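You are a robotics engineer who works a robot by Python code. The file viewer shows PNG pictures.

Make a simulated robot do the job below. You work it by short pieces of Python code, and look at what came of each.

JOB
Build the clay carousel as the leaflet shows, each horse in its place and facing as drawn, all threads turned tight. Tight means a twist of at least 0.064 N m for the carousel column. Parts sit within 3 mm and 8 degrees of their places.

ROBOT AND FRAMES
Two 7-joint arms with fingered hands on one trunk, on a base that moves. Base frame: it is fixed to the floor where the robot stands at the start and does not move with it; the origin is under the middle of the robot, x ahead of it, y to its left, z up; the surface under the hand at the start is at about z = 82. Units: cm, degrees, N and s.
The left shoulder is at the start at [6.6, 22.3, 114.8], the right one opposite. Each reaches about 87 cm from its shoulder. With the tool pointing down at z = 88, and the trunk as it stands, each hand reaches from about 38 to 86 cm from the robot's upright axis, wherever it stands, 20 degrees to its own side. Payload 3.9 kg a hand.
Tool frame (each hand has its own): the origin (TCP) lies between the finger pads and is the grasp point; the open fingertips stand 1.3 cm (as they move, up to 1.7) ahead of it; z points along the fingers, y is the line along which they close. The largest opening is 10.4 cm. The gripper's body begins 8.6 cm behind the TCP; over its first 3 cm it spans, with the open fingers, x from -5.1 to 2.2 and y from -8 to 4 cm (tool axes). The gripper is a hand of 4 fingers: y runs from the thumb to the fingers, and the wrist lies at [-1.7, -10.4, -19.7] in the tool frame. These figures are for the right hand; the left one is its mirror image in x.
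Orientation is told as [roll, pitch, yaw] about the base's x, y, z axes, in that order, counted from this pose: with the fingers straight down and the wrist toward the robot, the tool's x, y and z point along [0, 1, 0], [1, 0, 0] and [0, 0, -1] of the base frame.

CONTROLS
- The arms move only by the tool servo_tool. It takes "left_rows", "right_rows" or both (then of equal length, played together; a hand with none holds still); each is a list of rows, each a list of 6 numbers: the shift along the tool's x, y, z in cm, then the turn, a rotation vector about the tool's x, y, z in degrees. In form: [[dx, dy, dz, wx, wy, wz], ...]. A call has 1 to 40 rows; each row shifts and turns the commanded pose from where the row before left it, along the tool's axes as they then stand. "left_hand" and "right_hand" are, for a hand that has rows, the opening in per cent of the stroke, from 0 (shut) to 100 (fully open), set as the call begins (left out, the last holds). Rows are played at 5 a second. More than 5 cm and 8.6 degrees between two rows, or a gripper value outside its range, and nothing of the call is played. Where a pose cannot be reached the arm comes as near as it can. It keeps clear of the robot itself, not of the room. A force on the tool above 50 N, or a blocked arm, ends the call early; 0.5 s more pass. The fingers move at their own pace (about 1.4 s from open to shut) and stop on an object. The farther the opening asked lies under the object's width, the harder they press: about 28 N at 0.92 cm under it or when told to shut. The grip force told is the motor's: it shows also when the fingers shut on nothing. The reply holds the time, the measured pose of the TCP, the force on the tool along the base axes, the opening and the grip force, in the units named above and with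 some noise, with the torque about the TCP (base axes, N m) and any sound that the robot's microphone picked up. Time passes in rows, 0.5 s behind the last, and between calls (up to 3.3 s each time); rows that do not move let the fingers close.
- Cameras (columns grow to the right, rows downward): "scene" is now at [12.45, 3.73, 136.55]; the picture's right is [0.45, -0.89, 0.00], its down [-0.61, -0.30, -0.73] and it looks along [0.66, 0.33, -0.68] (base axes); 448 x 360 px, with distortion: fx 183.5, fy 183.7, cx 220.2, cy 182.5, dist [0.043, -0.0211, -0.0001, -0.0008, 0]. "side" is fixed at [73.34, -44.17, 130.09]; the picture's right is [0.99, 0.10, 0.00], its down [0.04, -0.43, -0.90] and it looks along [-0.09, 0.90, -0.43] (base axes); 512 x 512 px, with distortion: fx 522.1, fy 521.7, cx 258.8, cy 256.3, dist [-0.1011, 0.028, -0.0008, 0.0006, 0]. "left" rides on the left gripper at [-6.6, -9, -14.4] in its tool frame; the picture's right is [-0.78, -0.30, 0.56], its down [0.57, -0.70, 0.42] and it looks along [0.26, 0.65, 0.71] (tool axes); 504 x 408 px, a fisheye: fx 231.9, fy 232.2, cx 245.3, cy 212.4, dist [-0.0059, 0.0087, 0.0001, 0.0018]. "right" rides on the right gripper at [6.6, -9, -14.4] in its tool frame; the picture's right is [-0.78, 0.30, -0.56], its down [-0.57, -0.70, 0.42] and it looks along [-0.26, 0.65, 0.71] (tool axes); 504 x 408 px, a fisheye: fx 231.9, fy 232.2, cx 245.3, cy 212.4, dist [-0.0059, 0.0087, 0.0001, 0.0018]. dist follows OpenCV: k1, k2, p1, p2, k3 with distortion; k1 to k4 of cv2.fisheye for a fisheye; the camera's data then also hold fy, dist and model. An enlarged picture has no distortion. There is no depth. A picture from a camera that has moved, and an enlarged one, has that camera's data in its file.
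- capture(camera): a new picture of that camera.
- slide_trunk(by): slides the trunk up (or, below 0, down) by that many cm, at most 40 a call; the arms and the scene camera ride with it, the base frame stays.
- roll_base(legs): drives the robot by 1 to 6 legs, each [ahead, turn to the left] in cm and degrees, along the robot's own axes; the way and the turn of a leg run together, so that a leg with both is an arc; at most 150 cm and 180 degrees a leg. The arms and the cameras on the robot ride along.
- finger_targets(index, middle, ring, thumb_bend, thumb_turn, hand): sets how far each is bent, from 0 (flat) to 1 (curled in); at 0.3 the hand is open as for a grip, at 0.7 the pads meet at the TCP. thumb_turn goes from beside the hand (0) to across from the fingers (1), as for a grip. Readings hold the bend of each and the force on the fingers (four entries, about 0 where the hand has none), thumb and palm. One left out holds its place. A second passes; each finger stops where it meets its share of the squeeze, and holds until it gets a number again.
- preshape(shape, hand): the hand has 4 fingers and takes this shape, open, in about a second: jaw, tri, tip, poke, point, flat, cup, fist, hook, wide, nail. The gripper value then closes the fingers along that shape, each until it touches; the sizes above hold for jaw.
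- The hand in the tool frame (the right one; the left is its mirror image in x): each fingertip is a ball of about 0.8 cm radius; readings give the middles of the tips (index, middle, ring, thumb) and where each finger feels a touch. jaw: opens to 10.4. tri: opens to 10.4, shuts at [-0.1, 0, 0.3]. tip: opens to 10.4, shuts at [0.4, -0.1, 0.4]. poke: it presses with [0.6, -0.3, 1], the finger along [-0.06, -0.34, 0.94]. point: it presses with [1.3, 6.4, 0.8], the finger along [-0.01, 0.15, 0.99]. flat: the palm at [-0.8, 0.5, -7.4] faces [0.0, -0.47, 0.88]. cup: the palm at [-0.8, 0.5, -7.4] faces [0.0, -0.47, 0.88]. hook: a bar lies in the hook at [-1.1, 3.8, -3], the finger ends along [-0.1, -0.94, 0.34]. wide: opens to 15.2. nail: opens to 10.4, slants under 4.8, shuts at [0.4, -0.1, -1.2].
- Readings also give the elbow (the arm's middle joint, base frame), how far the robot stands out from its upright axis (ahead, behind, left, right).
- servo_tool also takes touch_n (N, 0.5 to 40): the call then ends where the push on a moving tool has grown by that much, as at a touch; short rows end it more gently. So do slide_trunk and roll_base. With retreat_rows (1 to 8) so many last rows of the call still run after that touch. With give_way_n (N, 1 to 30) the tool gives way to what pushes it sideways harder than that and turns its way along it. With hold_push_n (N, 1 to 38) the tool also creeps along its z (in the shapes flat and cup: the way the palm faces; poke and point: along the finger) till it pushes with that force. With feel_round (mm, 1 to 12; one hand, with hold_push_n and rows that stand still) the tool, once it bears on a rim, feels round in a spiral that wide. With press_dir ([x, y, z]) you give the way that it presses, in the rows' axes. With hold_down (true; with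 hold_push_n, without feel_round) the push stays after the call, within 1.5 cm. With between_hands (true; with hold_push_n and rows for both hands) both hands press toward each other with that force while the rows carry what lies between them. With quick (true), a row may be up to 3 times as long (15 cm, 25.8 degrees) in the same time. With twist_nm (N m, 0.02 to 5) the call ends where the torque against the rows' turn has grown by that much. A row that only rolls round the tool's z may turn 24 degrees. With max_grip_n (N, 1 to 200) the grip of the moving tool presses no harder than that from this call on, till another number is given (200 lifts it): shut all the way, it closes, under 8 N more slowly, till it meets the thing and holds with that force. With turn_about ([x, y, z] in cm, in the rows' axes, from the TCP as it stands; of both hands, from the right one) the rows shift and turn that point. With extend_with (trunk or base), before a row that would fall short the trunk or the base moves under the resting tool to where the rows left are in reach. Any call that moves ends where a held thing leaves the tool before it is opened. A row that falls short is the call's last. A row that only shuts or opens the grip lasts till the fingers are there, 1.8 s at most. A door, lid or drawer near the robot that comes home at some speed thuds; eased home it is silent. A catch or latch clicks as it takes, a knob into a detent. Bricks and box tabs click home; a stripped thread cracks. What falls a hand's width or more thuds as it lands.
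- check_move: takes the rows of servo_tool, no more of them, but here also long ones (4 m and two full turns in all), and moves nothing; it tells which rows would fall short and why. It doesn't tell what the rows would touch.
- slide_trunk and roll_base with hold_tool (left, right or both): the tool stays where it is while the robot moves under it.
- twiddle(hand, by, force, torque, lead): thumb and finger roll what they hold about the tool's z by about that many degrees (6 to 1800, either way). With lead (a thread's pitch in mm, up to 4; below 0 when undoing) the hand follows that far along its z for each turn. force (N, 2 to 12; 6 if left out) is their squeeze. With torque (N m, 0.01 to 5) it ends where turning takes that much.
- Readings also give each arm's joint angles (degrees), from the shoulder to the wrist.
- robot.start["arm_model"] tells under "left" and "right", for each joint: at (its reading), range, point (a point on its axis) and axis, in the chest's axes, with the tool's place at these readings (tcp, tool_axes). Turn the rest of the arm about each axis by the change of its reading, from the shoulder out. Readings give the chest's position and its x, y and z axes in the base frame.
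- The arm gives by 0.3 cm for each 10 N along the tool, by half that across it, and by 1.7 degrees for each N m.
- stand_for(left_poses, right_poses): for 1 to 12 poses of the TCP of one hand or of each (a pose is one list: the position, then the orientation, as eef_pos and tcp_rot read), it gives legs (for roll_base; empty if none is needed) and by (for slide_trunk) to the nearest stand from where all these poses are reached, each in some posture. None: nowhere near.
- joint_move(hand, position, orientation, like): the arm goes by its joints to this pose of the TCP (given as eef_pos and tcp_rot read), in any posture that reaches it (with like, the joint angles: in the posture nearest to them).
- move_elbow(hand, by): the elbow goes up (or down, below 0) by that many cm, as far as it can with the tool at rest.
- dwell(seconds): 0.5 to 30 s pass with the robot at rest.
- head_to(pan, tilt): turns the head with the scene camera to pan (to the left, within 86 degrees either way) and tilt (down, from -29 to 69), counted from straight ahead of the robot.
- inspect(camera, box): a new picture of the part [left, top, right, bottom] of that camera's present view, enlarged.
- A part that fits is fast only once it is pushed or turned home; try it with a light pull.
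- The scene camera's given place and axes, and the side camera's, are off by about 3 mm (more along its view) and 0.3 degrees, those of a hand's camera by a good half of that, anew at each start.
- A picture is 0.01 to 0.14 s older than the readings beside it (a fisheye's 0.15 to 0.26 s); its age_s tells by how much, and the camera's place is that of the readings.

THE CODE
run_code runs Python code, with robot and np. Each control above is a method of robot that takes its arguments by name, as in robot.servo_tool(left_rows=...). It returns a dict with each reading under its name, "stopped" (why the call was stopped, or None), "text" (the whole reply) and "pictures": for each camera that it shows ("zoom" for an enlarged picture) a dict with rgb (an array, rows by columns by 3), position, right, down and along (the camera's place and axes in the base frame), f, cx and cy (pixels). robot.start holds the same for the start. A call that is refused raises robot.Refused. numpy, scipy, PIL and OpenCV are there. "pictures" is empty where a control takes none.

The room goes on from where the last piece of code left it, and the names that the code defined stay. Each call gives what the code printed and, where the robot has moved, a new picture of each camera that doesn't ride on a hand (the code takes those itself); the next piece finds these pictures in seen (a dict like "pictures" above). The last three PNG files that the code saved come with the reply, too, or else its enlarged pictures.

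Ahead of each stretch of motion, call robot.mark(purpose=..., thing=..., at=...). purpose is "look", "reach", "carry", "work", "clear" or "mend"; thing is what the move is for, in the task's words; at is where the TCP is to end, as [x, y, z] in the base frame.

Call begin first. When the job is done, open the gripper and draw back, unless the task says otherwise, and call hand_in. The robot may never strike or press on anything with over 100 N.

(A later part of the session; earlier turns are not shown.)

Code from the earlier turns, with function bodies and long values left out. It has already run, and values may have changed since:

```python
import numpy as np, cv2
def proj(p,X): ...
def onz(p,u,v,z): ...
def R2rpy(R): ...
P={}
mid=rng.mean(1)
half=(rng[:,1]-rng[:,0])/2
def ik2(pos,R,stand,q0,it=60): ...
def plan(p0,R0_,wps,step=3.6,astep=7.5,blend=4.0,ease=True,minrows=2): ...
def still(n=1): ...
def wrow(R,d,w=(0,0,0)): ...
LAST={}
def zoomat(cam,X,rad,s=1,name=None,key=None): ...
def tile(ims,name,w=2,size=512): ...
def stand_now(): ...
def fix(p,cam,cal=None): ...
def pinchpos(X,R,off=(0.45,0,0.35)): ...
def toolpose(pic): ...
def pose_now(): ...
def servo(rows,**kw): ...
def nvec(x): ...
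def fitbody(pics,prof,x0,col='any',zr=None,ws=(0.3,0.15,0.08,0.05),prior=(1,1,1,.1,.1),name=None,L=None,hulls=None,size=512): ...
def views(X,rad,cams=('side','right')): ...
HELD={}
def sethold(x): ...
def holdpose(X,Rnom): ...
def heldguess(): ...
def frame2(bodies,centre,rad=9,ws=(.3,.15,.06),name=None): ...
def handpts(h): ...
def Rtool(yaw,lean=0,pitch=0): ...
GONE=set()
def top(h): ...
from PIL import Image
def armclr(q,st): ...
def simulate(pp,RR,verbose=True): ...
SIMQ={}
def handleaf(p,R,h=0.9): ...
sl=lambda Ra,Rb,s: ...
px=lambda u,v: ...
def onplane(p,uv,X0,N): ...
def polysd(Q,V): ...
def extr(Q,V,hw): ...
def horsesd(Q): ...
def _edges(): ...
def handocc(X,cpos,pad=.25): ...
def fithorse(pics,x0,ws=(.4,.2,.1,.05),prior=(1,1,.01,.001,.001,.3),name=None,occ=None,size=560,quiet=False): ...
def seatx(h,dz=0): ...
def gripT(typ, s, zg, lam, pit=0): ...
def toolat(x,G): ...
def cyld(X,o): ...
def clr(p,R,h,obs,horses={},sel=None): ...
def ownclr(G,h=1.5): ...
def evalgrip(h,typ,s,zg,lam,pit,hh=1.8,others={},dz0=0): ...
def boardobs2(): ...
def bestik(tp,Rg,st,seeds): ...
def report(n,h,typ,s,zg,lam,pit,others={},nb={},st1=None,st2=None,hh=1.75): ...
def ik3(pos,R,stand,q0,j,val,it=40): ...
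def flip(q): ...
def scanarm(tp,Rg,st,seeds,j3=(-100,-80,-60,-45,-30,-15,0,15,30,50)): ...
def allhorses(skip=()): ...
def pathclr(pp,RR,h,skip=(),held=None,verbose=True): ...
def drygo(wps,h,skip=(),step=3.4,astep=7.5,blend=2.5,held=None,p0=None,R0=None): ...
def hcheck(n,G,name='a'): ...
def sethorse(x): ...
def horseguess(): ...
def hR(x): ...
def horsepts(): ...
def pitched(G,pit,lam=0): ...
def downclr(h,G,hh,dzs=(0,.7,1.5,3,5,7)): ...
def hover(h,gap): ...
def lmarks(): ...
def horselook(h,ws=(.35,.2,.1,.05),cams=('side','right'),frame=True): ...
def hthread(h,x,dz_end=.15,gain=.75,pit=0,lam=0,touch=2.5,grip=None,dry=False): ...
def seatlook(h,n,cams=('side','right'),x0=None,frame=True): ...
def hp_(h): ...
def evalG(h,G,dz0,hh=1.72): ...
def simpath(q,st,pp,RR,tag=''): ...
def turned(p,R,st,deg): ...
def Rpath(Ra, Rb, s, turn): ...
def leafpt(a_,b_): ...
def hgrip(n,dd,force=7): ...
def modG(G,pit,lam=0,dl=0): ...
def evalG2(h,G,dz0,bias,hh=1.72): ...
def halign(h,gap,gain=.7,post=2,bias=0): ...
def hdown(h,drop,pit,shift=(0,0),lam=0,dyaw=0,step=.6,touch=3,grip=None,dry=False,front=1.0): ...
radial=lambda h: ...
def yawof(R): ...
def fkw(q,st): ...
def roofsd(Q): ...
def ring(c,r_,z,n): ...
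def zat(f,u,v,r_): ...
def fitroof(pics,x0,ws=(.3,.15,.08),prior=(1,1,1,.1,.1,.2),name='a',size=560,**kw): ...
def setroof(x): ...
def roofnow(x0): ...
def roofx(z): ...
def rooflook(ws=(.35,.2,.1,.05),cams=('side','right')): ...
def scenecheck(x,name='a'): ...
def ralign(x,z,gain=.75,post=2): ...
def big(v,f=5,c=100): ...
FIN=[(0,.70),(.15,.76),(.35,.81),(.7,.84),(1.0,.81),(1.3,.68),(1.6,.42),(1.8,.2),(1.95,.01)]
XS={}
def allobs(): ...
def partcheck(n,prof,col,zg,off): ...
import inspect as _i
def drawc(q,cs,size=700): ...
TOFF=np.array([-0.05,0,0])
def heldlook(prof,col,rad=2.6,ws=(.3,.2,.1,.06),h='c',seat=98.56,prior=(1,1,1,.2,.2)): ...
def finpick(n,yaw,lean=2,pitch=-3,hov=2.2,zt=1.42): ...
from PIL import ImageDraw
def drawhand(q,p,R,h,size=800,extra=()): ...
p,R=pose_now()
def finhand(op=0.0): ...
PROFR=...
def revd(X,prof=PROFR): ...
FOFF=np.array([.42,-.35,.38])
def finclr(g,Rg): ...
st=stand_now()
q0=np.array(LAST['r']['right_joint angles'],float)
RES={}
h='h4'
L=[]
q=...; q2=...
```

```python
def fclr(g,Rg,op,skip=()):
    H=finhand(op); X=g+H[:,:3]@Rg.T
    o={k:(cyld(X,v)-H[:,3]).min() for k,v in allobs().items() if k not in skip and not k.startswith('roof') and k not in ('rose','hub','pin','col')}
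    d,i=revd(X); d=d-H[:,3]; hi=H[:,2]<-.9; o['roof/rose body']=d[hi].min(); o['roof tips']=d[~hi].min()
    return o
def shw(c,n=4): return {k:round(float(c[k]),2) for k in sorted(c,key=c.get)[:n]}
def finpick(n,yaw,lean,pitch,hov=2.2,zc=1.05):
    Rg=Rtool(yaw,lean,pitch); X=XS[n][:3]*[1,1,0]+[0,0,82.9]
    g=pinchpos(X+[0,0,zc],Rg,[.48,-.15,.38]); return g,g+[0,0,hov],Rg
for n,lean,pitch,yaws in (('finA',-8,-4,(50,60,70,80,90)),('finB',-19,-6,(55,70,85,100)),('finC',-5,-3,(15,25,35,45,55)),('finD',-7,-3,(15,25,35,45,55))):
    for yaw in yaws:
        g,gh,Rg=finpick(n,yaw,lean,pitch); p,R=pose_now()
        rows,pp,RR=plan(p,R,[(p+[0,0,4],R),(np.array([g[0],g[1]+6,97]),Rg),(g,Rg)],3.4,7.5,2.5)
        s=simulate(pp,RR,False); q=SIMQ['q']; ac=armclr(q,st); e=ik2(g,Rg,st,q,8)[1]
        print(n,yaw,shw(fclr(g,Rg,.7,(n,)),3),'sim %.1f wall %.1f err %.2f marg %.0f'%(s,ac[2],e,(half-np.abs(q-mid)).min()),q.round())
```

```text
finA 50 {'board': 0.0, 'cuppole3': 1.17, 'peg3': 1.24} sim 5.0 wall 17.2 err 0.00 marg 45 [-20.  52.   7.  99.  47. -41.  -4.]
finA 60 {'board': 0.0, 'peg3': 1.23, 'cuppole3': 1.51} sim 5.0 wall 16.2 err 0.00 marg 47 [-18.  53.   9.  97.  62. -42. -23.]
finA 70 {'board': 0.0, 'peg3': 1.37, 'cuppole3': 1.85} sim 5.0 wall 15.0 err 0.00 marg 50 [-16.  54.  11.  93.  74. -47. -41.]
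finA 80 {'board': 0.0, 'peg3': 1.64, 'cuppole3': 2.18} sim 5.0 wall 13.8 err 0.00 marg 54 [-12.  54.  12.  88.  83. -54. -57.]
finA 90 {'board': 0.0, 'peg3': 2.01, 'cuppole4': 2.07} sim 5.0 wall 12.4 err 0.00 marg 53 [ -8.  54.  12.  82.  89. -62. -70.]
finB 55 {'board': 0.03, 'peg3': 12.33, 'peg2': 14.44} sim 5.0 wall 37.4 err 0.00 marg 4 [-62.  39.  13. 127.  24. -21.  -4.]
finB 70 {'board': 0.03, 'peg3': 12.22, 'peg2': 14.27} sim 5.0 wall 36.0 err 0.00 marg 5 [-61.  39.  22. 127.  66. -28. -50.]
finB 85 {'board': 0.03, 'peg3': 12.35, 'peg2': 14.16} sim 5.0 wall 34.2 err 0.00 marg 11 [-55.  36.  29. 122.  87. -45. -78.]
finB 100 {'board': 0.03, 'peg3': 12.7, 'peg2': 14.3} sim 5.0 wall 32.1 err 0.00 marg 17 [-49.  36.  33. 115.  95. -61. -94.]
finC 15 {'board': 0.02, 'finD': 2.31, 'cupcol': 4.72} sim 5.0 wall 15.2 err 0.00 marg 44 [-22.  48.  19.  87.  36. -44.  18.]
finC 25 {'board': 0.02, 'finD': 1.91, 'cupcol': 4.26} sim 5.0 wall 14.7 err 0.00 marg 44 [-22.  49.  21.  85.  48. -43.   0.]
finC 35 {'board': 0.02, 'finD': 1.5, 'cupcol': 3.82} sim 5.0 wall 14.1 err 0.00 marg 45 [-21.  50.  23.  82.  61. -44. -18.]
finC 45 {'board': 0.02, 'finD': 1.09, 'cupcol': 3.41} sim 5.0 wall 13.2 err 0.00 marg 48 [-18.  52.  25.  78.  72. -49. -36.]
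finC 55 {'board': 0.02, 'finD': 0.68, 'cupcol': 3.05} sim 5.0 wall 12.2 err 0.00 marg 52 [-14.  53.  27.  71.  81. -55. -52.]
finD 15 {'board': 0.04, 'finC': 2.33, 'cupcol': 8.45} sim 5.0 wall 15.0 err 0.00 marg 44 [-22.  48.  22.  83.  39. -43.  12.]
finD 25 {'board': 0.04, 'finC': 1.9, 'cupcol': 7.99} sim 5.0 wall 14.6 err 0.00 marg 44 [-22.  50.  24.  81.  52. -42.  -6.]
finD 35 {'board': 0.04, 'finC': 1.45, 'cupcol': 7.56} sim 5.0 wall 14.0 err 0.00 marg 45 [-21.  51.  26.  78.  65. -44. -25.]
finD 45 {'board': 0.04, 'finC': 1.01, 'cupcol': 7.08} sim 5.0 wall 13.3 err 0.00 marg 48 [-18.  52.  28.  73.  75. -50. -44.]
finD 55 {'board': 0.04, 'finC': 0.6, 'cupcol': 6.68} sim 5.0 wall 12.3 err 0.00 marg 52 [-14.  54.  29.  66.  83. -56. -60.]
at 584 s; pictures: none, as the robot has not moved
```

```python
def fpath(pp,RR,op,skip=(),held=None,start=0):
    w={}
    for i in range(start,len(pp)-1):
        for s in (0,.33,.66,1):
            p=pp[i]*(1-s)+pp[i+1]*s; R=RR[i] if s<.5 else RR[i+1]
            for k,v in fclr(p,R,op,skip).items(): w[k]=min(w.get(k,99),v)
            w['leaflet']=min(w.get('leaflet',99),handleaf(p,R,1.5+op)[0])
            if held is not None:
                X=(p+R@held)[None]; w['HELD roof']=min(w.get('HELD roof',99),revd(X+[0,0,.7])[0][0]-.85)
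                for k,v in allobs().items():
                    if k not in skip and k[:3] in('fin','peg','cup'): w['HELD '+k]=min(w.get('HELD '+k,99),cyld(X+[0,0,.7],v)[0]-.85)
    print('   clear',shw(w,5))
def fgo(wps,op,skip=(),held=None,step=3.4,astep=7.5,blend=2.5,start=0):
    p,R=pose_now(); rows,pp,RR=plan(p,R,wps,step,astep,blend); fpath(pp,RR,op,skip,held,start); simulate(pp,RR)
    print('  ',len(rows),'rows;',robot.check_move(right_rows=rows[:40])['text'][:300].split('\n')[0]); return rows,pp,RR
p,R=pose_now()
g,gh,Rg=finpick('finA',65,-8,-4,hov=2.4,zc=1.1)
wps=[(p+[0,0,4.6],R),(np.array([69.5,54,104]),sl(R,Rg,.3)),(gh+[0,1.5,4],Rg),(gh,Rg)]
rows,pp,RR=fgo(wps,.7,('finA',),blend=1.5,start=2); print(np.round(pp,1))
```

```text
clear {'roof tips': 1.99, 'cuppole3': 2.21, 'peg3': 2.42, 'board': 2.45, 'cuppole2': 3.03}
   sim: leaflet arm 5.0 (fore) hand 13.5 wall 9.7 margin 36 [-19.  55.  12.  98.  69. -47. -30.] elb [ 36.   4. 111.]
   15 rows; every row is in reach
[[ 68.7  63.7 100.3]
 [ 68.7  63.7 101.4]
 [ 68.7  63.6 104.2]
 [ 68.9  60.9 104.6]
 [ 69.2  57.5 104.3]
 [ 69.5  54.2 103.9]
 [ 69.9  51.2 102.3]
 [ 70.3  48.4 100.6]
 [ 70.6  45.5  98.9]
 [ 71.   42.6  97.1]
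 [ 71.4  39.8  95.4]
 [ 71.8  36.9  93.7]
 [ 72.2  34.   92. ]
 [ 72.4  31.8  89.7]
 [ 72.4  31.   87.6]
 [ 72.4  30.7  86.9]]
at 584 s; pictures: scene, side
```

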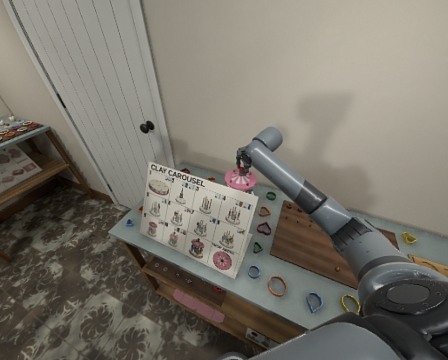

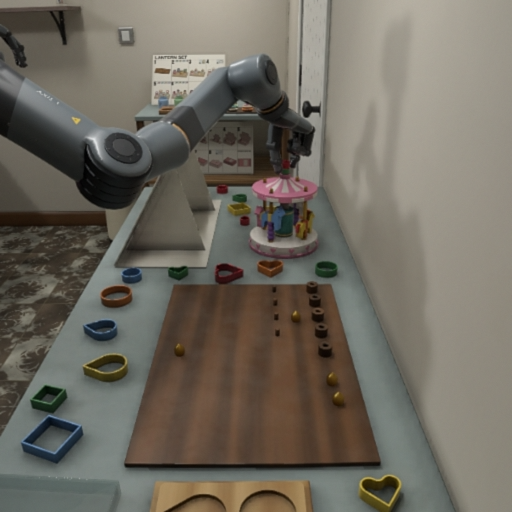

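```python
p,R=pose_now(); sh=R@np.array([0,-.25,0])
wps=[(p+sh+[0,0,1.0],R),(p+sh+[0,0,4.6],R),(np.array([69.5,54,104]),sl(R,Rg,.3)),(gh+[0,1.5,4],Rg),(gh,Rg)]
rows,pp,RR=fgo(wps,.7,('finA',),blend=1.5,start=2)
robot.mark(purpose='reach',thing='gold finial',at=list(map(float,g)))
r=servo(rows[:3])if False else None
r=servo(rows+still(2))
def fincheck(n,zc=1.1,off=(.48,-.15,.38)):
    X=XS[n][:3]*[1,1,0]+[0,0,82.9]; q=zoomat('right',X+[0,0,1],2.4); qf=fix(q,'right')
    x=fitbody([qf],FIN,np.r_[X,0,0],'gold',ws=(.45,.3,.2,.1,.05),prior=(1,1,.003,.001,.001),name='t',size=560)
    pt,Rt=toolpose(q); x[:3]=onz(qf,*proj(qf,x[None,:3]+[0,0,1])[0],83.9)-[0,0,1]
    d=pinchpos(x[:3]+[0,0,zc],Rt,off)-pt; p,R=pose_now(); d2=pinchpos(X+[0,0,zc],R,off)-p; print('   to go',d,'| by side',d2)
    tile([np.array(Image.open('t.png'))[:560,:560,:3],zoomat('side',X+[0,0,2],4)['rgb']],'a',size=560,w=2)
    import os; os.remove('t.png'); return d,d2
d,d2=fincheck('finA')
```

```text
clear {'roof tips': 1.88, 'cuppole3': 2.21, 'peg3': 2.42, 'board': 2.45, 'cuppole2': 3.03}
   sim: leaflet arm 5.0 (fore) hand 13.5 wall 9.7 margin 36 [-19.  55.  12.  98.  69. -47. -30.] elb [ 36.   4. 111.]
   15 rows; every row is in reach
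stop: None | t 587.7 | pos [72.23 30.51 86.8 ] rot [-7.9 -3.7 65.3] | F [-0.3 -0.4  0.1] M [ 0.    0.01 -0.01] | w 3.52 gf 0.0
   q [-18.8  53.9  13.2  98.5  67.8 -47.7 -30.3] elb [ 35.34   3.63 110.09] chest z 126.32 ff [0.1, 0.0, 0.1, 0.0, 0.0, 0.0]
   >> right joints allow a turn about the tool's z of: [230.0, -160.0]
   >> stops so far: 1
   now [72.27 30.53 86.79] [-7.93 -3.72 65.36]
   fit [71.98 30.74 82.9 ] tilt [0. 0.] [] sd [0.01 0.01 0.  ] [0.06 0.06] n [328] grow [-0.02] med 0.012
   to go [ 0.1   0.13 -2.33] | by side [ 0.14  0.17 -2.34]
at 588 s; pictures: scene, side, a.png
```

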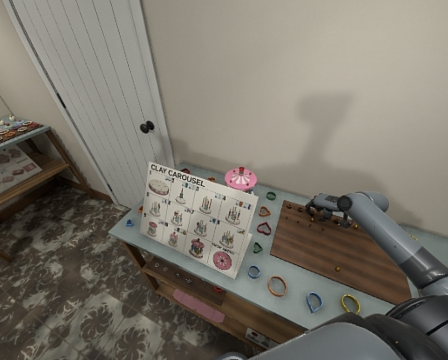

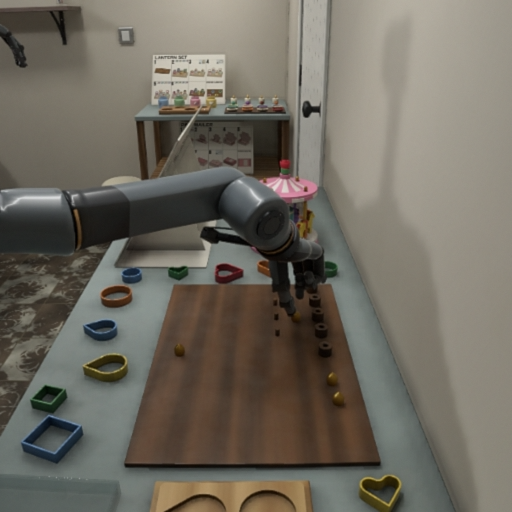

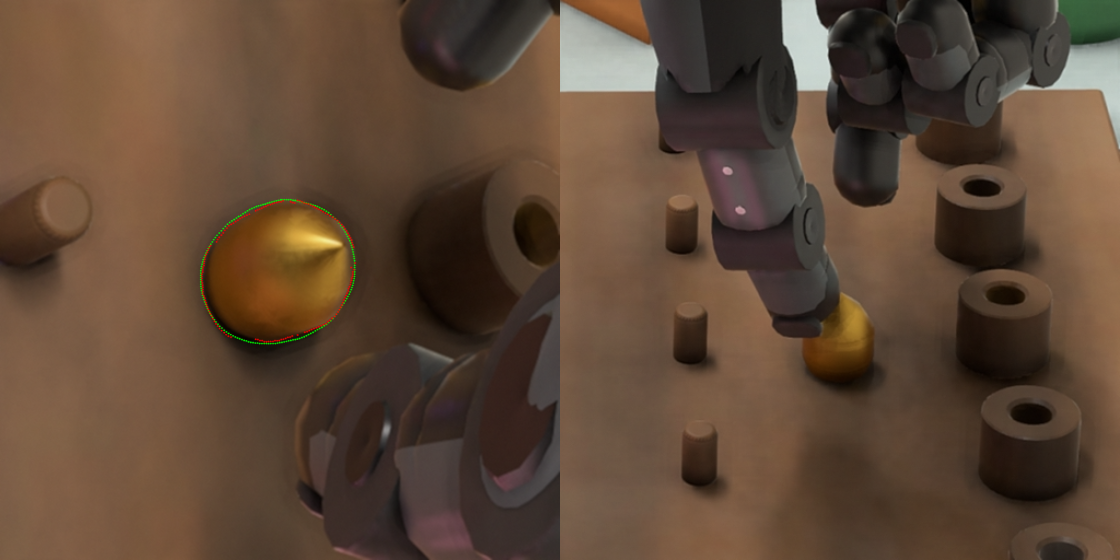

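```python
p,R=pose_now(); d=np.array([0.10,0.13,-2.33])
r=servo([wrow(R,d*[.6,.6,.45]),wrow(R,d*[.3,.3,.35]),wrow(R,d*[0,0,.2])]+still(2),right_hand=27)
print(r['right_fingertips'])
d,d2=fincheck('finA')
```

```text
stop: None | t 589.2 | pos [72.4  30.75 84.51] rot [-7.9 -3.7 65.3] | F [-0.1 -0.8  0.5] M [-0.03 -0.03 -0.01] | w 2.86 gf 0.1
   q [-17.2  52.5  10.8  95.4  67.4 -45.8 -32.3] elb [ 35.59   4.43 109.4 ] chest z 126.31 ff [0.1, 0.1, 0.0, 0.0, 0.0, 0.0]
   >> right joints allow a turn about the tool's z of: [230.0, -160.0]
   >> stops so far: 1
   now [72.41 30.74 84.52] [-7.94 -3.77 65.34]
[[0.87, 2.11, 0.42], [-1.14, -0.28, -4.67], [-3.01, -0.64, -5.41], [0.01, -2.29, 0.36]]
   fit [71.99 30.83 82.9 ] tilt [0. 0.] [] sd [0.01 0.01 0.  ] [0.06 0.06] n [281] grow [-0.02] med 0.01
   to go [ 0.02  0.03 -0.08] | by side [ 0.01 -0.05 -0.07]
at 589 s; pictures: scene, side, a.png
```

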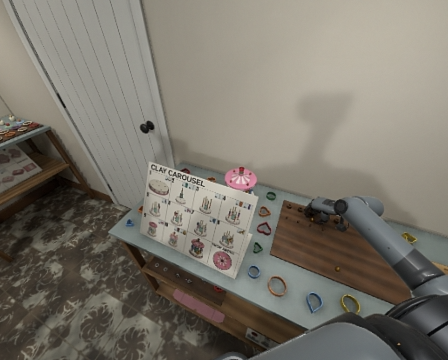

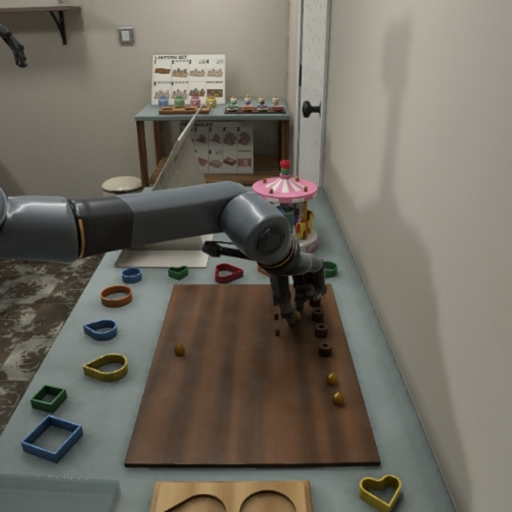

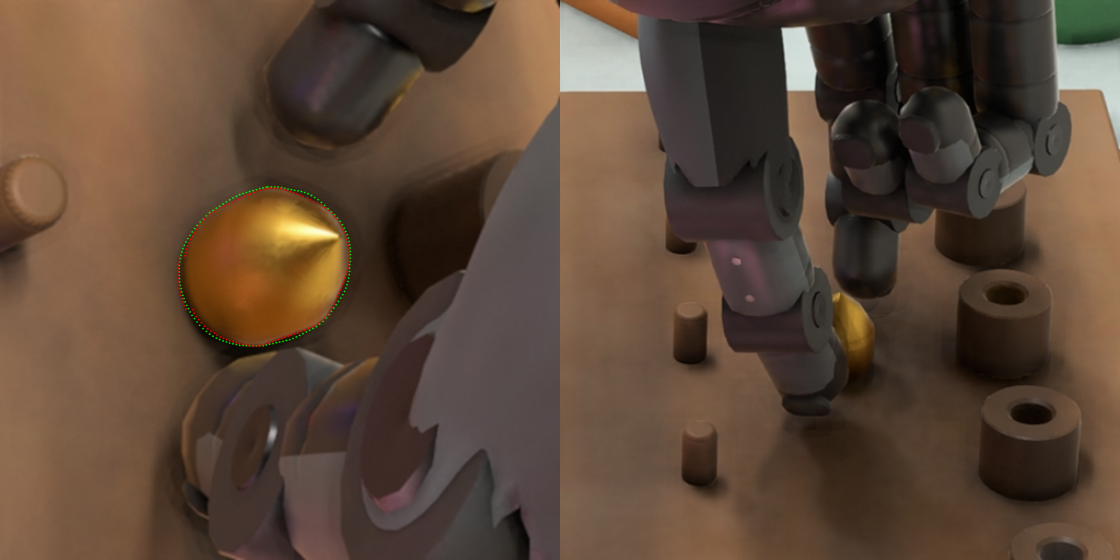

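```python
p,R=pose_now()
r=servo([wrow(R,[0,0,-.13])]+still(5),right_hand=0,max_grip_n=5); print(r['right_fingertips'],r.get('right_touch'))
X=XS['finA'][:3]*[1,1,0]+[0,0,82.9]
vs=views(X+[0,0,1],2.2)
x=fitbody(vs,FIN,np.r_[X,0,0],'gold',ws=(.4,.3,.15,.08,.05),prior=(1,1,.1,.2,.2),name='a',size=700); sethold(x); HELD['name']='gold finial'
```

```text
stop: None | t 590.8 | pos [72.34 30.61 84.31] rot [-7.9 -3.7 65.3] | F [-0.7 -0.4  0.3] M [-0.01  0.01  0.03] | w 1.18 gf 5.4
   q [-17.1  52.4  10.7  95.3  67.4 -45.7 -32.4] elb [ 35.59   4.43 109.4 ] chest z 126.31 ff [4.6, 0.1, 0.1, 0.0, 4.8, 0.0]
   >> right joints allow a turn about the tool's z of: [230.0, -160.0]
   >> stops so far: 1
   now [72.28 30.66 84.39] [-7.94 -3.73 65.36]
[[0.78, 1.08, 0.39], [-1.1, -0.25, -5.15], [-3.05, -0.73, -5.94], [-0.02, -1.5, 0.24]] [[0.56, 0.62, 0.39], None, None, [0.2, -0.9, 0.35]]
   fit [71.84 30.97 83.12] tilt [ -0.05 -47.71] [] sd [0.05 0.03 0.05] [6.16 7.66] n [35, 183] grow [-0. -0.] med 0.008
   held at [0.7  0.02 1.19] axis [-0.375, -0.531, -0.76]
at 591 s; pictures: scene, side, a.png
```

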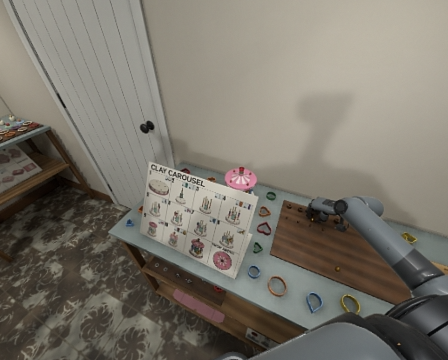

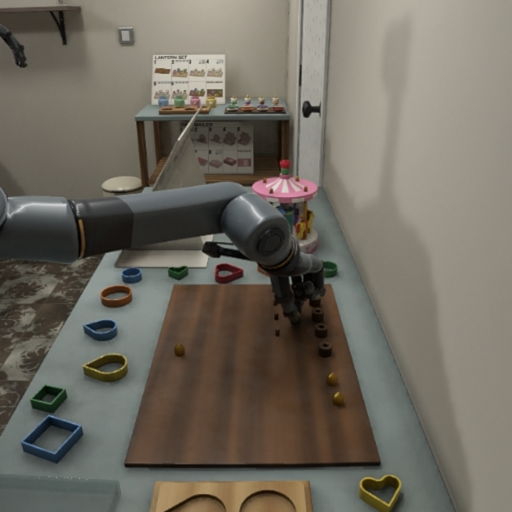

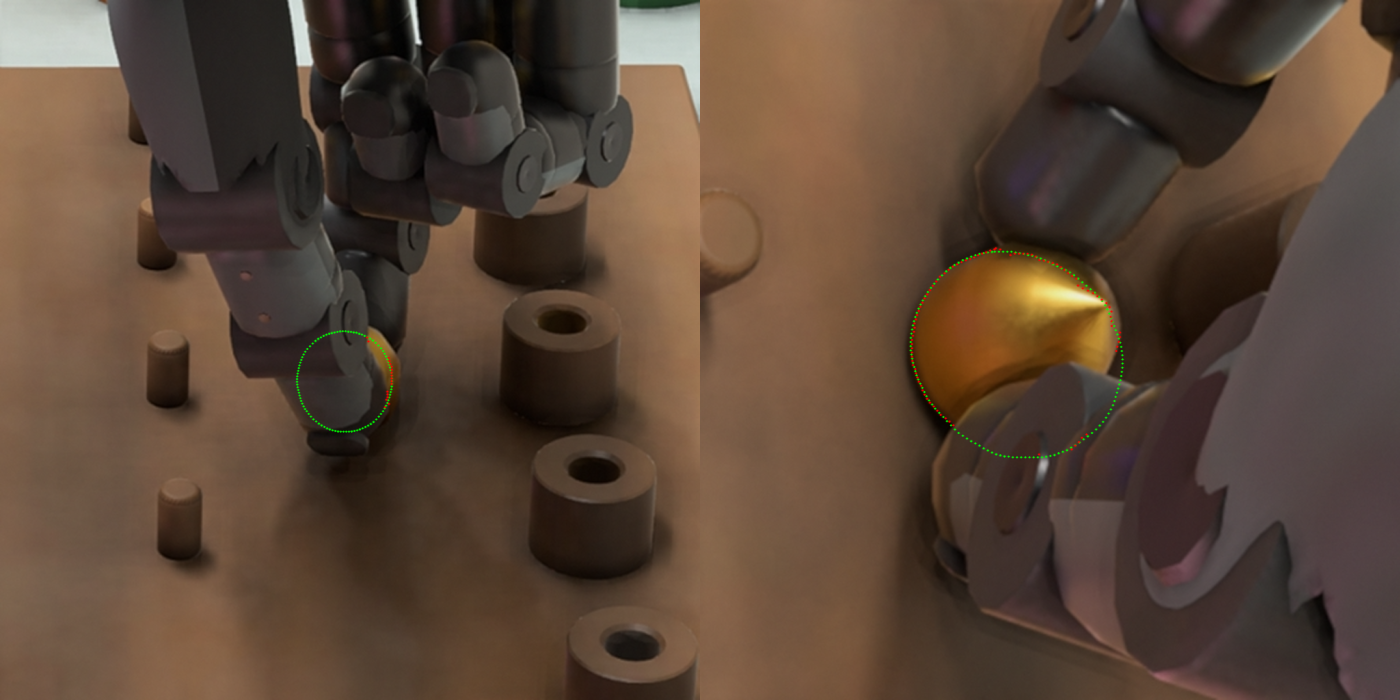

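```python
import io,contextlib
def finfit(vs,apex,x0,zprior=1,size=700,use=(0,1),ws0=(.4,.3,.15,.08,.05)):
    # apex: pixel in the 700-px tile of the hand picture
    q=vs[-1]; s=size/q['rgb'].shape[1]; u,v=(apex[0])/s-.5,(apex[1])/s-.5
    ray=q['along']+q['right']*(u-q['cx'])/q['f']+q['down']*(v-q['cy'])/q['f']; ray=ray/np.linalg.norm(ray)
    x=np.array(x0,float); pics=[vs[i] for i in use]
    for it in range(4):
        with contextlib.redirect_stdout(io.StringIO()) as f:
            x=fitbody(pics,FIN,x,'gold',ws=ws0 if it==0 else (.15,.08,.05),prior=(1,1,zprior,.001,.001),name='a',size=size)
        n=nvec(x); c=x[:3]+.8*n; L=APEXH-.8
        o=q['position']-c; b=o@ray; disc=b*b-(o@o-L*L); t=-b-np.sqrt(max(disc,0)); n=(o+t*ray); n/=np.linalg.norm(n)
        x=np.r_[c-.8*n,n[0]/n[2],n[1]/n[2]]
    print(f.getvalue().rstrip()); print('   foot',x[:3].round(2),'tilt',np.degrees(np.arctan(x[3:5])).round(1)); return x
APEXH=1.95
im=np.array(Image.fromarray(vs[1]['rgb']).resize((700,700*vs[1]['rgb'].shape[0]//vs[1]['rgb'].shape[1]),Image.LANCZOS)); print(im.shape, vs[1]['rgb'].shape)
x=finfit(vs,(407,306),np.r_[X,0,0],zprior=.05)
Image.fromarray(im[206:406,307:507]).resize((800,800),Image.LANCZOS).save('b.png')
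```

```text
(700, 700, 3) (504, 504, 3)
   fit [71.72 30.61 83.13] tilt [-3.03 -0.95] [] sd [0.03 0.02 0.04] [0.06 0.06] n [25, 192] grow [-0. -0.] med 0.013
   foot [71.72 30.61 83.13] tilt [-3.1 -0.8]
at 591 s; pictures: a.png, b.png
```

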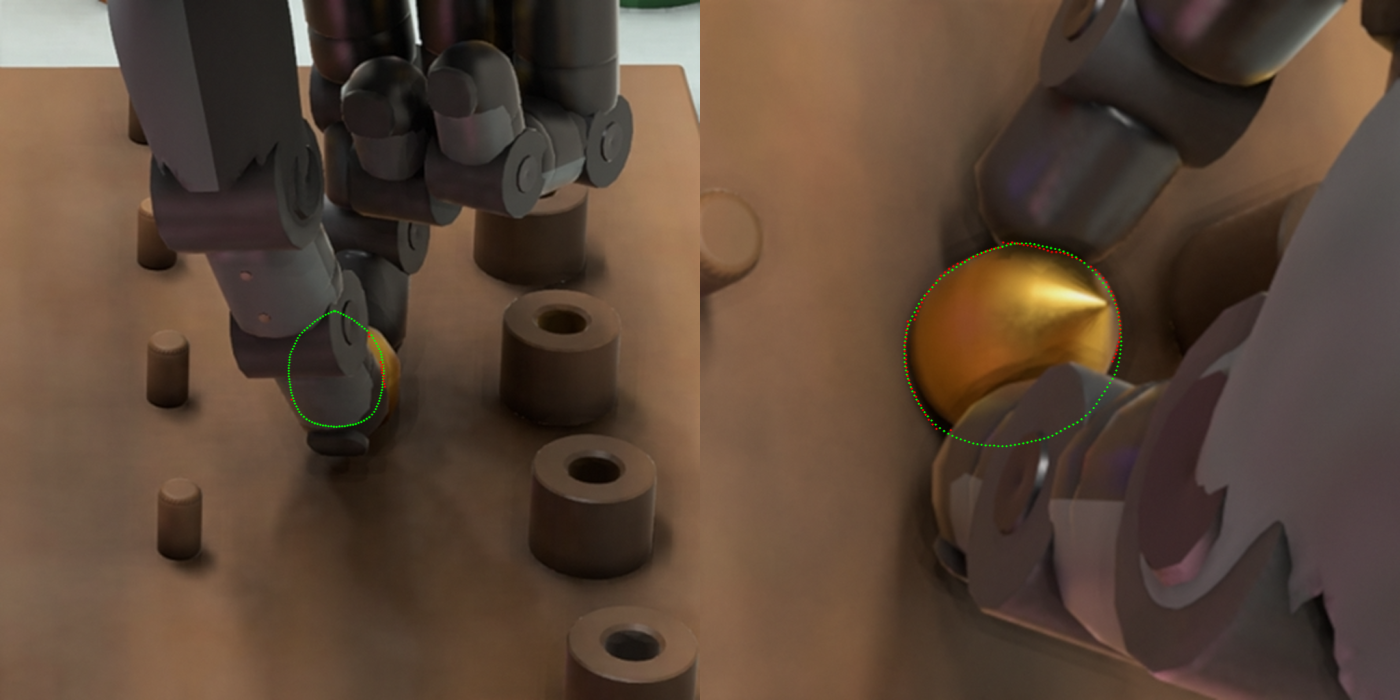

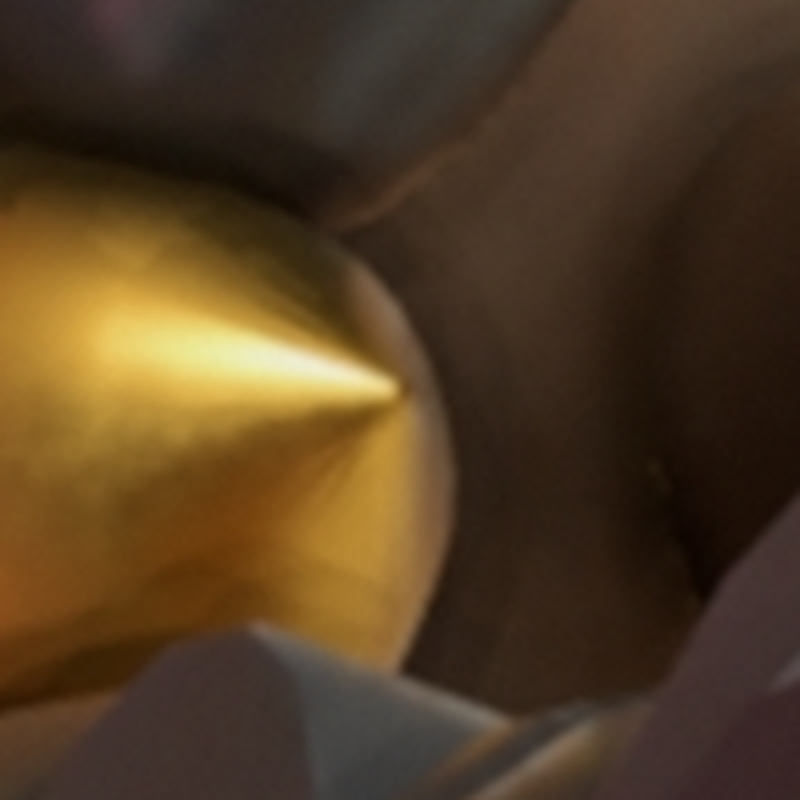

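```python
def findraw(vs,x,name='a',size=700,extra=()):
    n=nvec(x); out=[]
    for q in vs:
        im=Image.fromarray(q['rgb']).resize((size,size*q['rgb'].shape[0]//q['rgb'].shape[1]),Image.LANCZOS); s=size/q['rgb'].shape[1]; D=ImageDraw.Draw(im)
        e1=np.cross(n,[0,1,0]); e1/=np.linalg.norm(e1); e2=np.cross(n,e1); a=np.linspace(0,2*np.pi,48,endpoint=False)
        pts=np.concatenate([x[:3]+z*n+rr*(np.cos(a)[:,None]*e1+np.sin(a)[:,None]*e2) for z,rr in FIN])
        U=((proj(q,pts)+.5)*s).astype(np.float32); Hh=cv2.convexHull(U)[:,0]
        for u,v in Hh: D.ellipse([u-1,v-1,u+1,v+1],fill='lime')
        u,v=(proj(q,(x[:3]+APEXH*n)[None])[0]+.5)*s; D.ellipse([u-2,v-2,u+2,v+2],outline='red')
        for c,rad,col in extra:
            for u,v in (proj(q,np.array(c)+rad*np.c_[np.cos(a),np.sin(a),0*a][::2])+.5)*s: D.ellipse([u-1,v-1,u+1,v+1],fill=col)
        out.append(np.array(im))
    tile(out,name,size=size,w=2)
x=finfit(vs,(407,304),np.r_[72.0,30.7,82.9,0,0],zprior=.003,use=(1,),ws0=(.2,.1,.05)); findraw(vs,x); sethold(x)
t=LAST['r']['right_touch']; m=(np.array(t[0])+np.array(t[3]))/2; print(m, HELD['t']+1.05*HELD['n'])
```

```text
fit [71.94 30.78 82.9 ] tilt [-3.28 -2.29] [] sd [0.01 0.01 0.  ] [0.06 0.06] n [190] grow [-0.01] med 0.014
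   foot [71.94 30.78 82.9 ] tilt [-3.3 -2.2]
   held at [ 0.56 -0.13  1.42] axis [-0.102, 0.006, -0.995]
[ 0.38 -0.14  0.37] [ 0.45 -0.13  0.37]
at 591 s; pictures: a.png
```

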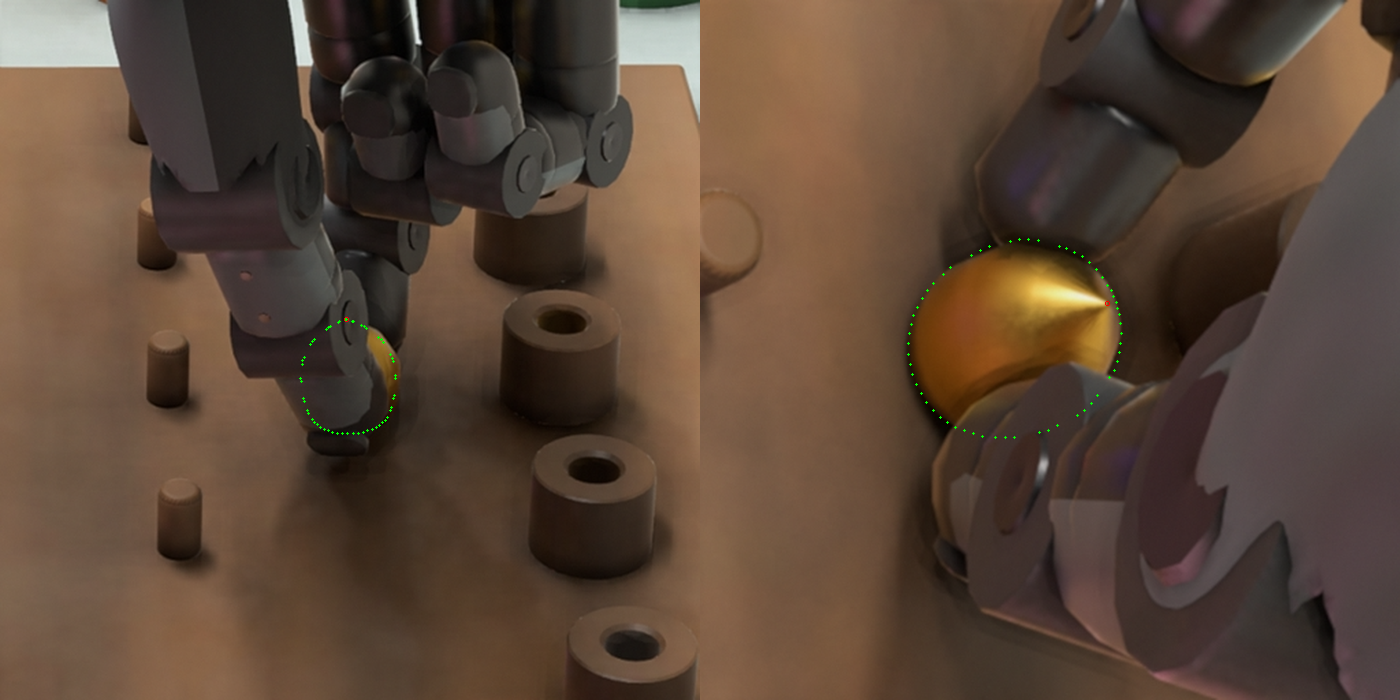

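```python
x=np.r_[71.99,30.79,82.9,-.015,-.015]; sethold(x); GONE.add('finA')
p,R=pose_now()
tp,Rt=holdpose(top('h1')+TOFF+[0,0,.7],Rtool(88,-8,-4)); print(tp,R2rpy(Rt))
ts,_=holdpose(P['h1']*[1,1,0]+TOFF+[0,0,95.8],Rt); print('seat',shw(fclr(ts,Rt,0,('h1',))),shw(fclr(ts,Rt,.55,('h1',))))
wps=[(p+[0,0,4.5],R),(np.array([64,48,102]),sl(R,Rt,.7)),(np.array([61,60,103.0]),Rt),(tp+[-.5,-.6,2.5],Rt),(tp,Rt)]
rows,pp,RR=fgo(wps,0,('finA',),held=HELD['t'],blend=2,start=1); print(np.round(pp,1))
```

```text
held at [ 0.52 -0.1   1.43] axis [-0.131, 0.045, -0.99]
[63.82 66.41 98.83] [-7.51 -2.59 88.53]
seat {'roof tips': 0.17, 'roof/rose body': 0.46, 'h4': 3.79, 'h2': 4.85} {'roof tips': 0.15, 'roof/rose body': 0.43, 'h4': 3.42, 'h2': 4.71}
   clear {'h1': 1.08, 'board': 1.14, 'roof/rose body': 1.32, 'HELD roof': 1.51, 'roof tips': 1.52}
   sim: leaflet arm 5.2 (cam) hand 8.2 wall 11.0 margin 26 [ 34.  48. -26.  93.  59. -63. -13.] elb [ 47.  24. 112.]
   17 rows; every row is in reach
[[ 72.3  30.7  84.4]
 [ 72.3  30.7  85.5]
 [ 72.2  30.9  88.3]
 [ 71.3  32.7  90.4]
 [ 70.1  35.1  92.3]
 [ 69.   37.6  94.1]
 [ 67.8  40.   95.9]
 [ 66.7  42.4  97.8]
 [ 65.5  44.8  99.6]
 [ 64.4  47.3 101.4]
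 [ 63.5  50.2 102.2]
 [ 62.7  53.3 102.4]
 [ 61.9  56.5 102.7]
 [ 61.3  59.6 102.9]
 [ 62.   62.6 102.3]
 [ 63.1  65.3 101.2]
 [ 63.7  66.2  99.5]
 [ 63.8  66.4  98.8]]
at 591 s; pictures: scene, side
```

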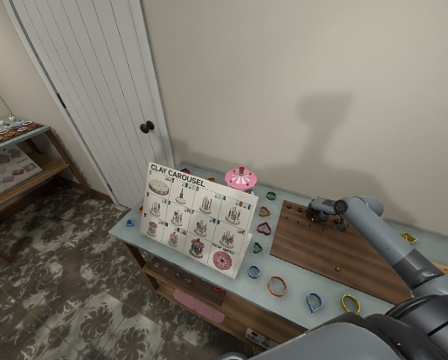

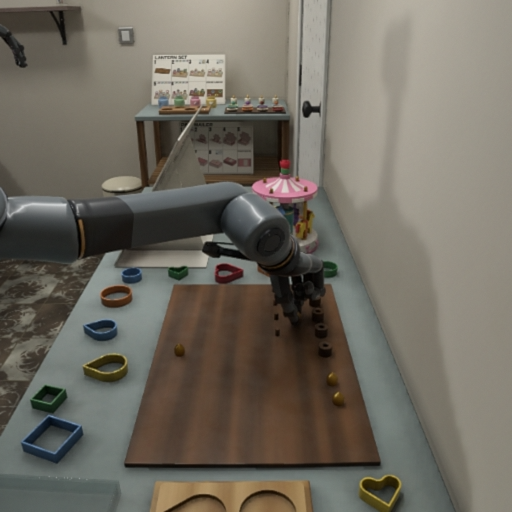

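```python
for yaw in (88,92,96,100,104):
    ts,Rt=holdpose(P['h1']*[1,1,0]+TOFF+[0,0,95.8],Rtool(yaw,-8,-4)); print(yaw,shw(fclr(ts,Rt,0,('h1',)),2),shw(fclr(ts,Rt,.5,('h1',)),2))
```

```text
88 {'roof tips': 0.17, 'roof/rose body': 0.46} {'roof tips': 0.15, 'roof/rose body': 0.43}
92 {'roof tips': 0.1, 'roof/rose body': 0.57} {'roof tips': 0.06, 'roof/rose body': 0.55}
96 {'roof tips': 0.03, 'roof/rose body': 0.71} {'roof tips': -0.03, 'roof/rose body': 0.68}
100 {'roof tips': -0.03, 'roof/rose body': 0.86} {'roof tips': -0.11, 'roof/rose body': 0.84}
104 {'roof tips': -0.09, 'roof/rose body': 1.02} {'roof tips': -0.19, 'roof/rose body': 1.0}
at 591 s; pictures: none, as the robot has not moved
```

```python
p,R=pose_now()
tp,Rt=holdpose(top('h1')+TOFF+[0,0,.7],Rtool(90,-8,-4))
wps=[(p+[0,0,4.5],R),(np.array([64,48,101.5]),sl(R,Rt,.7)),(np.array([61.3,60,102.7]),Rt),(tp+[-.5,-.6,2.5],Rt),(tp,Rt)]
rows,pp,RR=fgo(wps,0,('finA',),held=HELD['t'],blend=2,start=1)
robot.mark(purpose='carry',thing='gold finial',at=list(map(float,tp)))
r=servo(rows+still(3)); print(r['right_fingertips'],r.get('right_touch'))
frame2(lmarks()[:-1],P['c']+[0,0,7],11)
def polecs(h): 
    T=top(h)+TOFF; return [(T,.2,'cyan'),(T-[0,0,.38],.38,'cyan'),(T-[0,0,.96],.47,'blue')]
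g=heldguess(); vs=views(g[:3]+[0,0,.2],2.4); findraw(vs,g,extra=polecs('h1')); print(g[:3]-top('h1')-TOFF)
q2=zoomat('scene',g[:3],3); Image.fromarray(q2['rgb']).save('b.png')
```

```text
clear {'h1': 1.08, 'board': 1.13, 'roof/rose body': 1.36, 'roof tips': 1.49, 'HELD roof': 1.51}
   sim: leaflet arm 5.5 (cam) hand 8.5 wall 11.0 margin 27 [ 35.  48. -25.  92.  61. -63. -16.] elb [ 47.  24. 112.]
   17 rows; every row is in reach
stop: None | t 594.9 | pos [63.61 66.49 98.88] rot [-7.2 -2.5 90.8] | F [-1.1  0.2 -0.2] M [-0.02 -0.01  0.01] | w 1.17 gf 5.2
   q [ 34.5  48.  -25.   92.1  60.8 -63.4 -15.8] elb [ 47.11  24.26 112.17] chest z 126.31 ff [4.8, 0.0, 0.1, 0.0, 4.9, 0.0]
   >> right joints allow a turn about the tool's z of: [170.0, -80.0]
   >> stops so far: 1
   now [63.63 66.6  98.9 ] [-7.25 -2.55 90.75]
[[0.78, 1.16, 0.47], [-1.1, -0.19, -5.5], [-3.02, -0.52, -6.27], [-0.02, -1.5, 0.24]] [[0.5, 0.69, 0.41], None, None, [0.2, -0.9, 0.28]]
   frame2 [-0.05  0.11 -0.01 -0.14  0.12  0.03] n [34, 45, 59, 189] med 0.014
[-0.12  0.14  0.74]
at 595 s; pictures: scene, side, a.png, b.png
```

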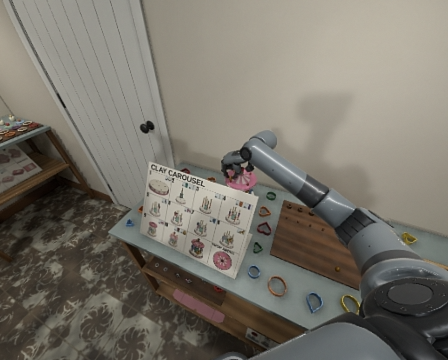

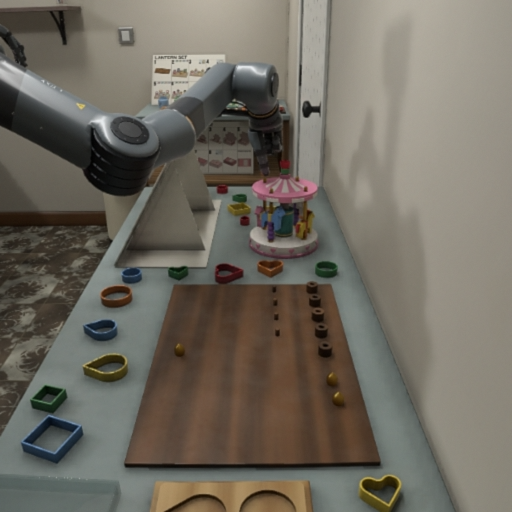

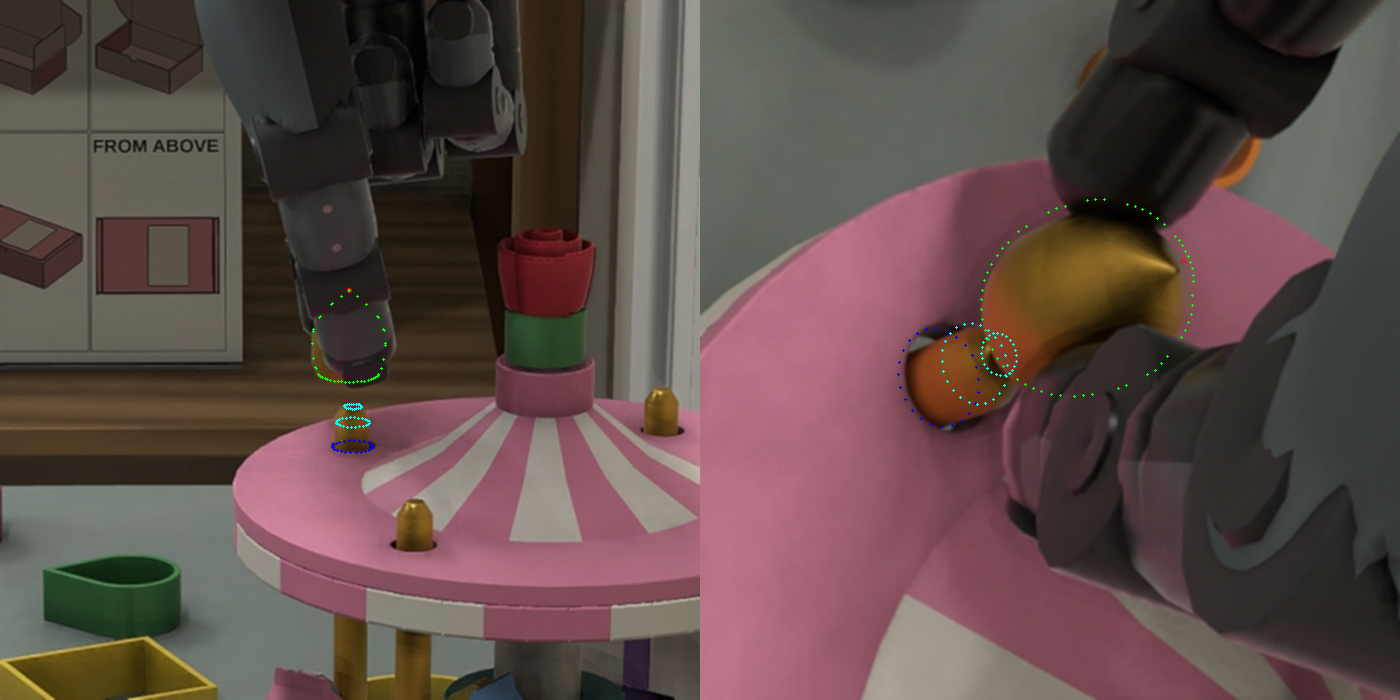

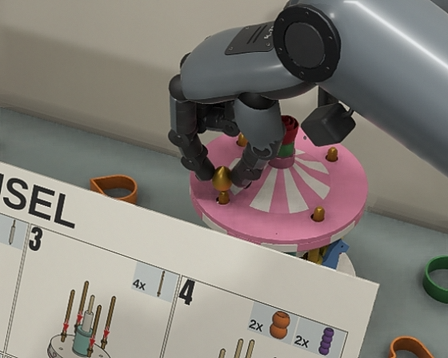

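```python
def draw3(vs,x,h,name='a',size=640,crop=None):
    n=nvec(x); out=[]
    for q in vs:
        # crop round the pole tip
        c=proj(q,(top(h)+TOFF+[0,0,.9])[None])[0]; z=(top(h)-q['position'])@q['along']; rad=2.3*q['f']/z; s=size/(2*rad)
        M=np.array([[s,0,(-(c[0]-rad))*s],[0,s,(-(c[1]-rad))*s]]); im=Image.fromarray(cv2.warpAffine(q['rgb'],M,(size,size),flags=cv2.INTER_CUBIC)); D=ImageDraw.Draw(im)
        T=lambda X:(proj(q,X)-(c-rad))*s
        e1=np.cross(n,[0,1,0]); e1/=np.linalg.norm(e1); e2=np.cross(n,e1); a=np.linspace(0,2*np.pi,48,endpoint=False)
        pts=np.concatenate([x[:3]+z*n+rr*(np.cos(a)[:,None]*e1+np.sin(a)[:,None]*e2) for z,rr in FIN])
        for u,v in cv2.convexHull(T(pts).astype(np.float32))[:,0]: D.ellipse([u-1,v-1,u+1,v+1],fill='lime')
        u,v=T((x[:3]+APEXH*n)[None])[0]; D.ellipse([u-2,v-2,u+2,v+2],outline='red')
        for cc,rr,col in polecs(h):
            for u,v in T(np.array(cc)+rr*np.c_[np.cos(a),np.sin(a),0*a][::2]): D.ellipse([u-1,v-1,u+1,v+1],fill=col)
        out.append(np.array(im))
    tile(out,name,size=size,w=len(out))
g=heldguess(); vs3=views(top('h1')+[0,0,.9],2.4,('side','scene','right'))
draw3(vs3,g,'h1'); print(vs3[1]['position'],vs3[1]['f'],vs3[1]['rgb'].shape)
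```

```text
[ 10.21  40.33 148.72] 1031.2 (358, 448, 3)
at 595 s; pictures: a.png
```

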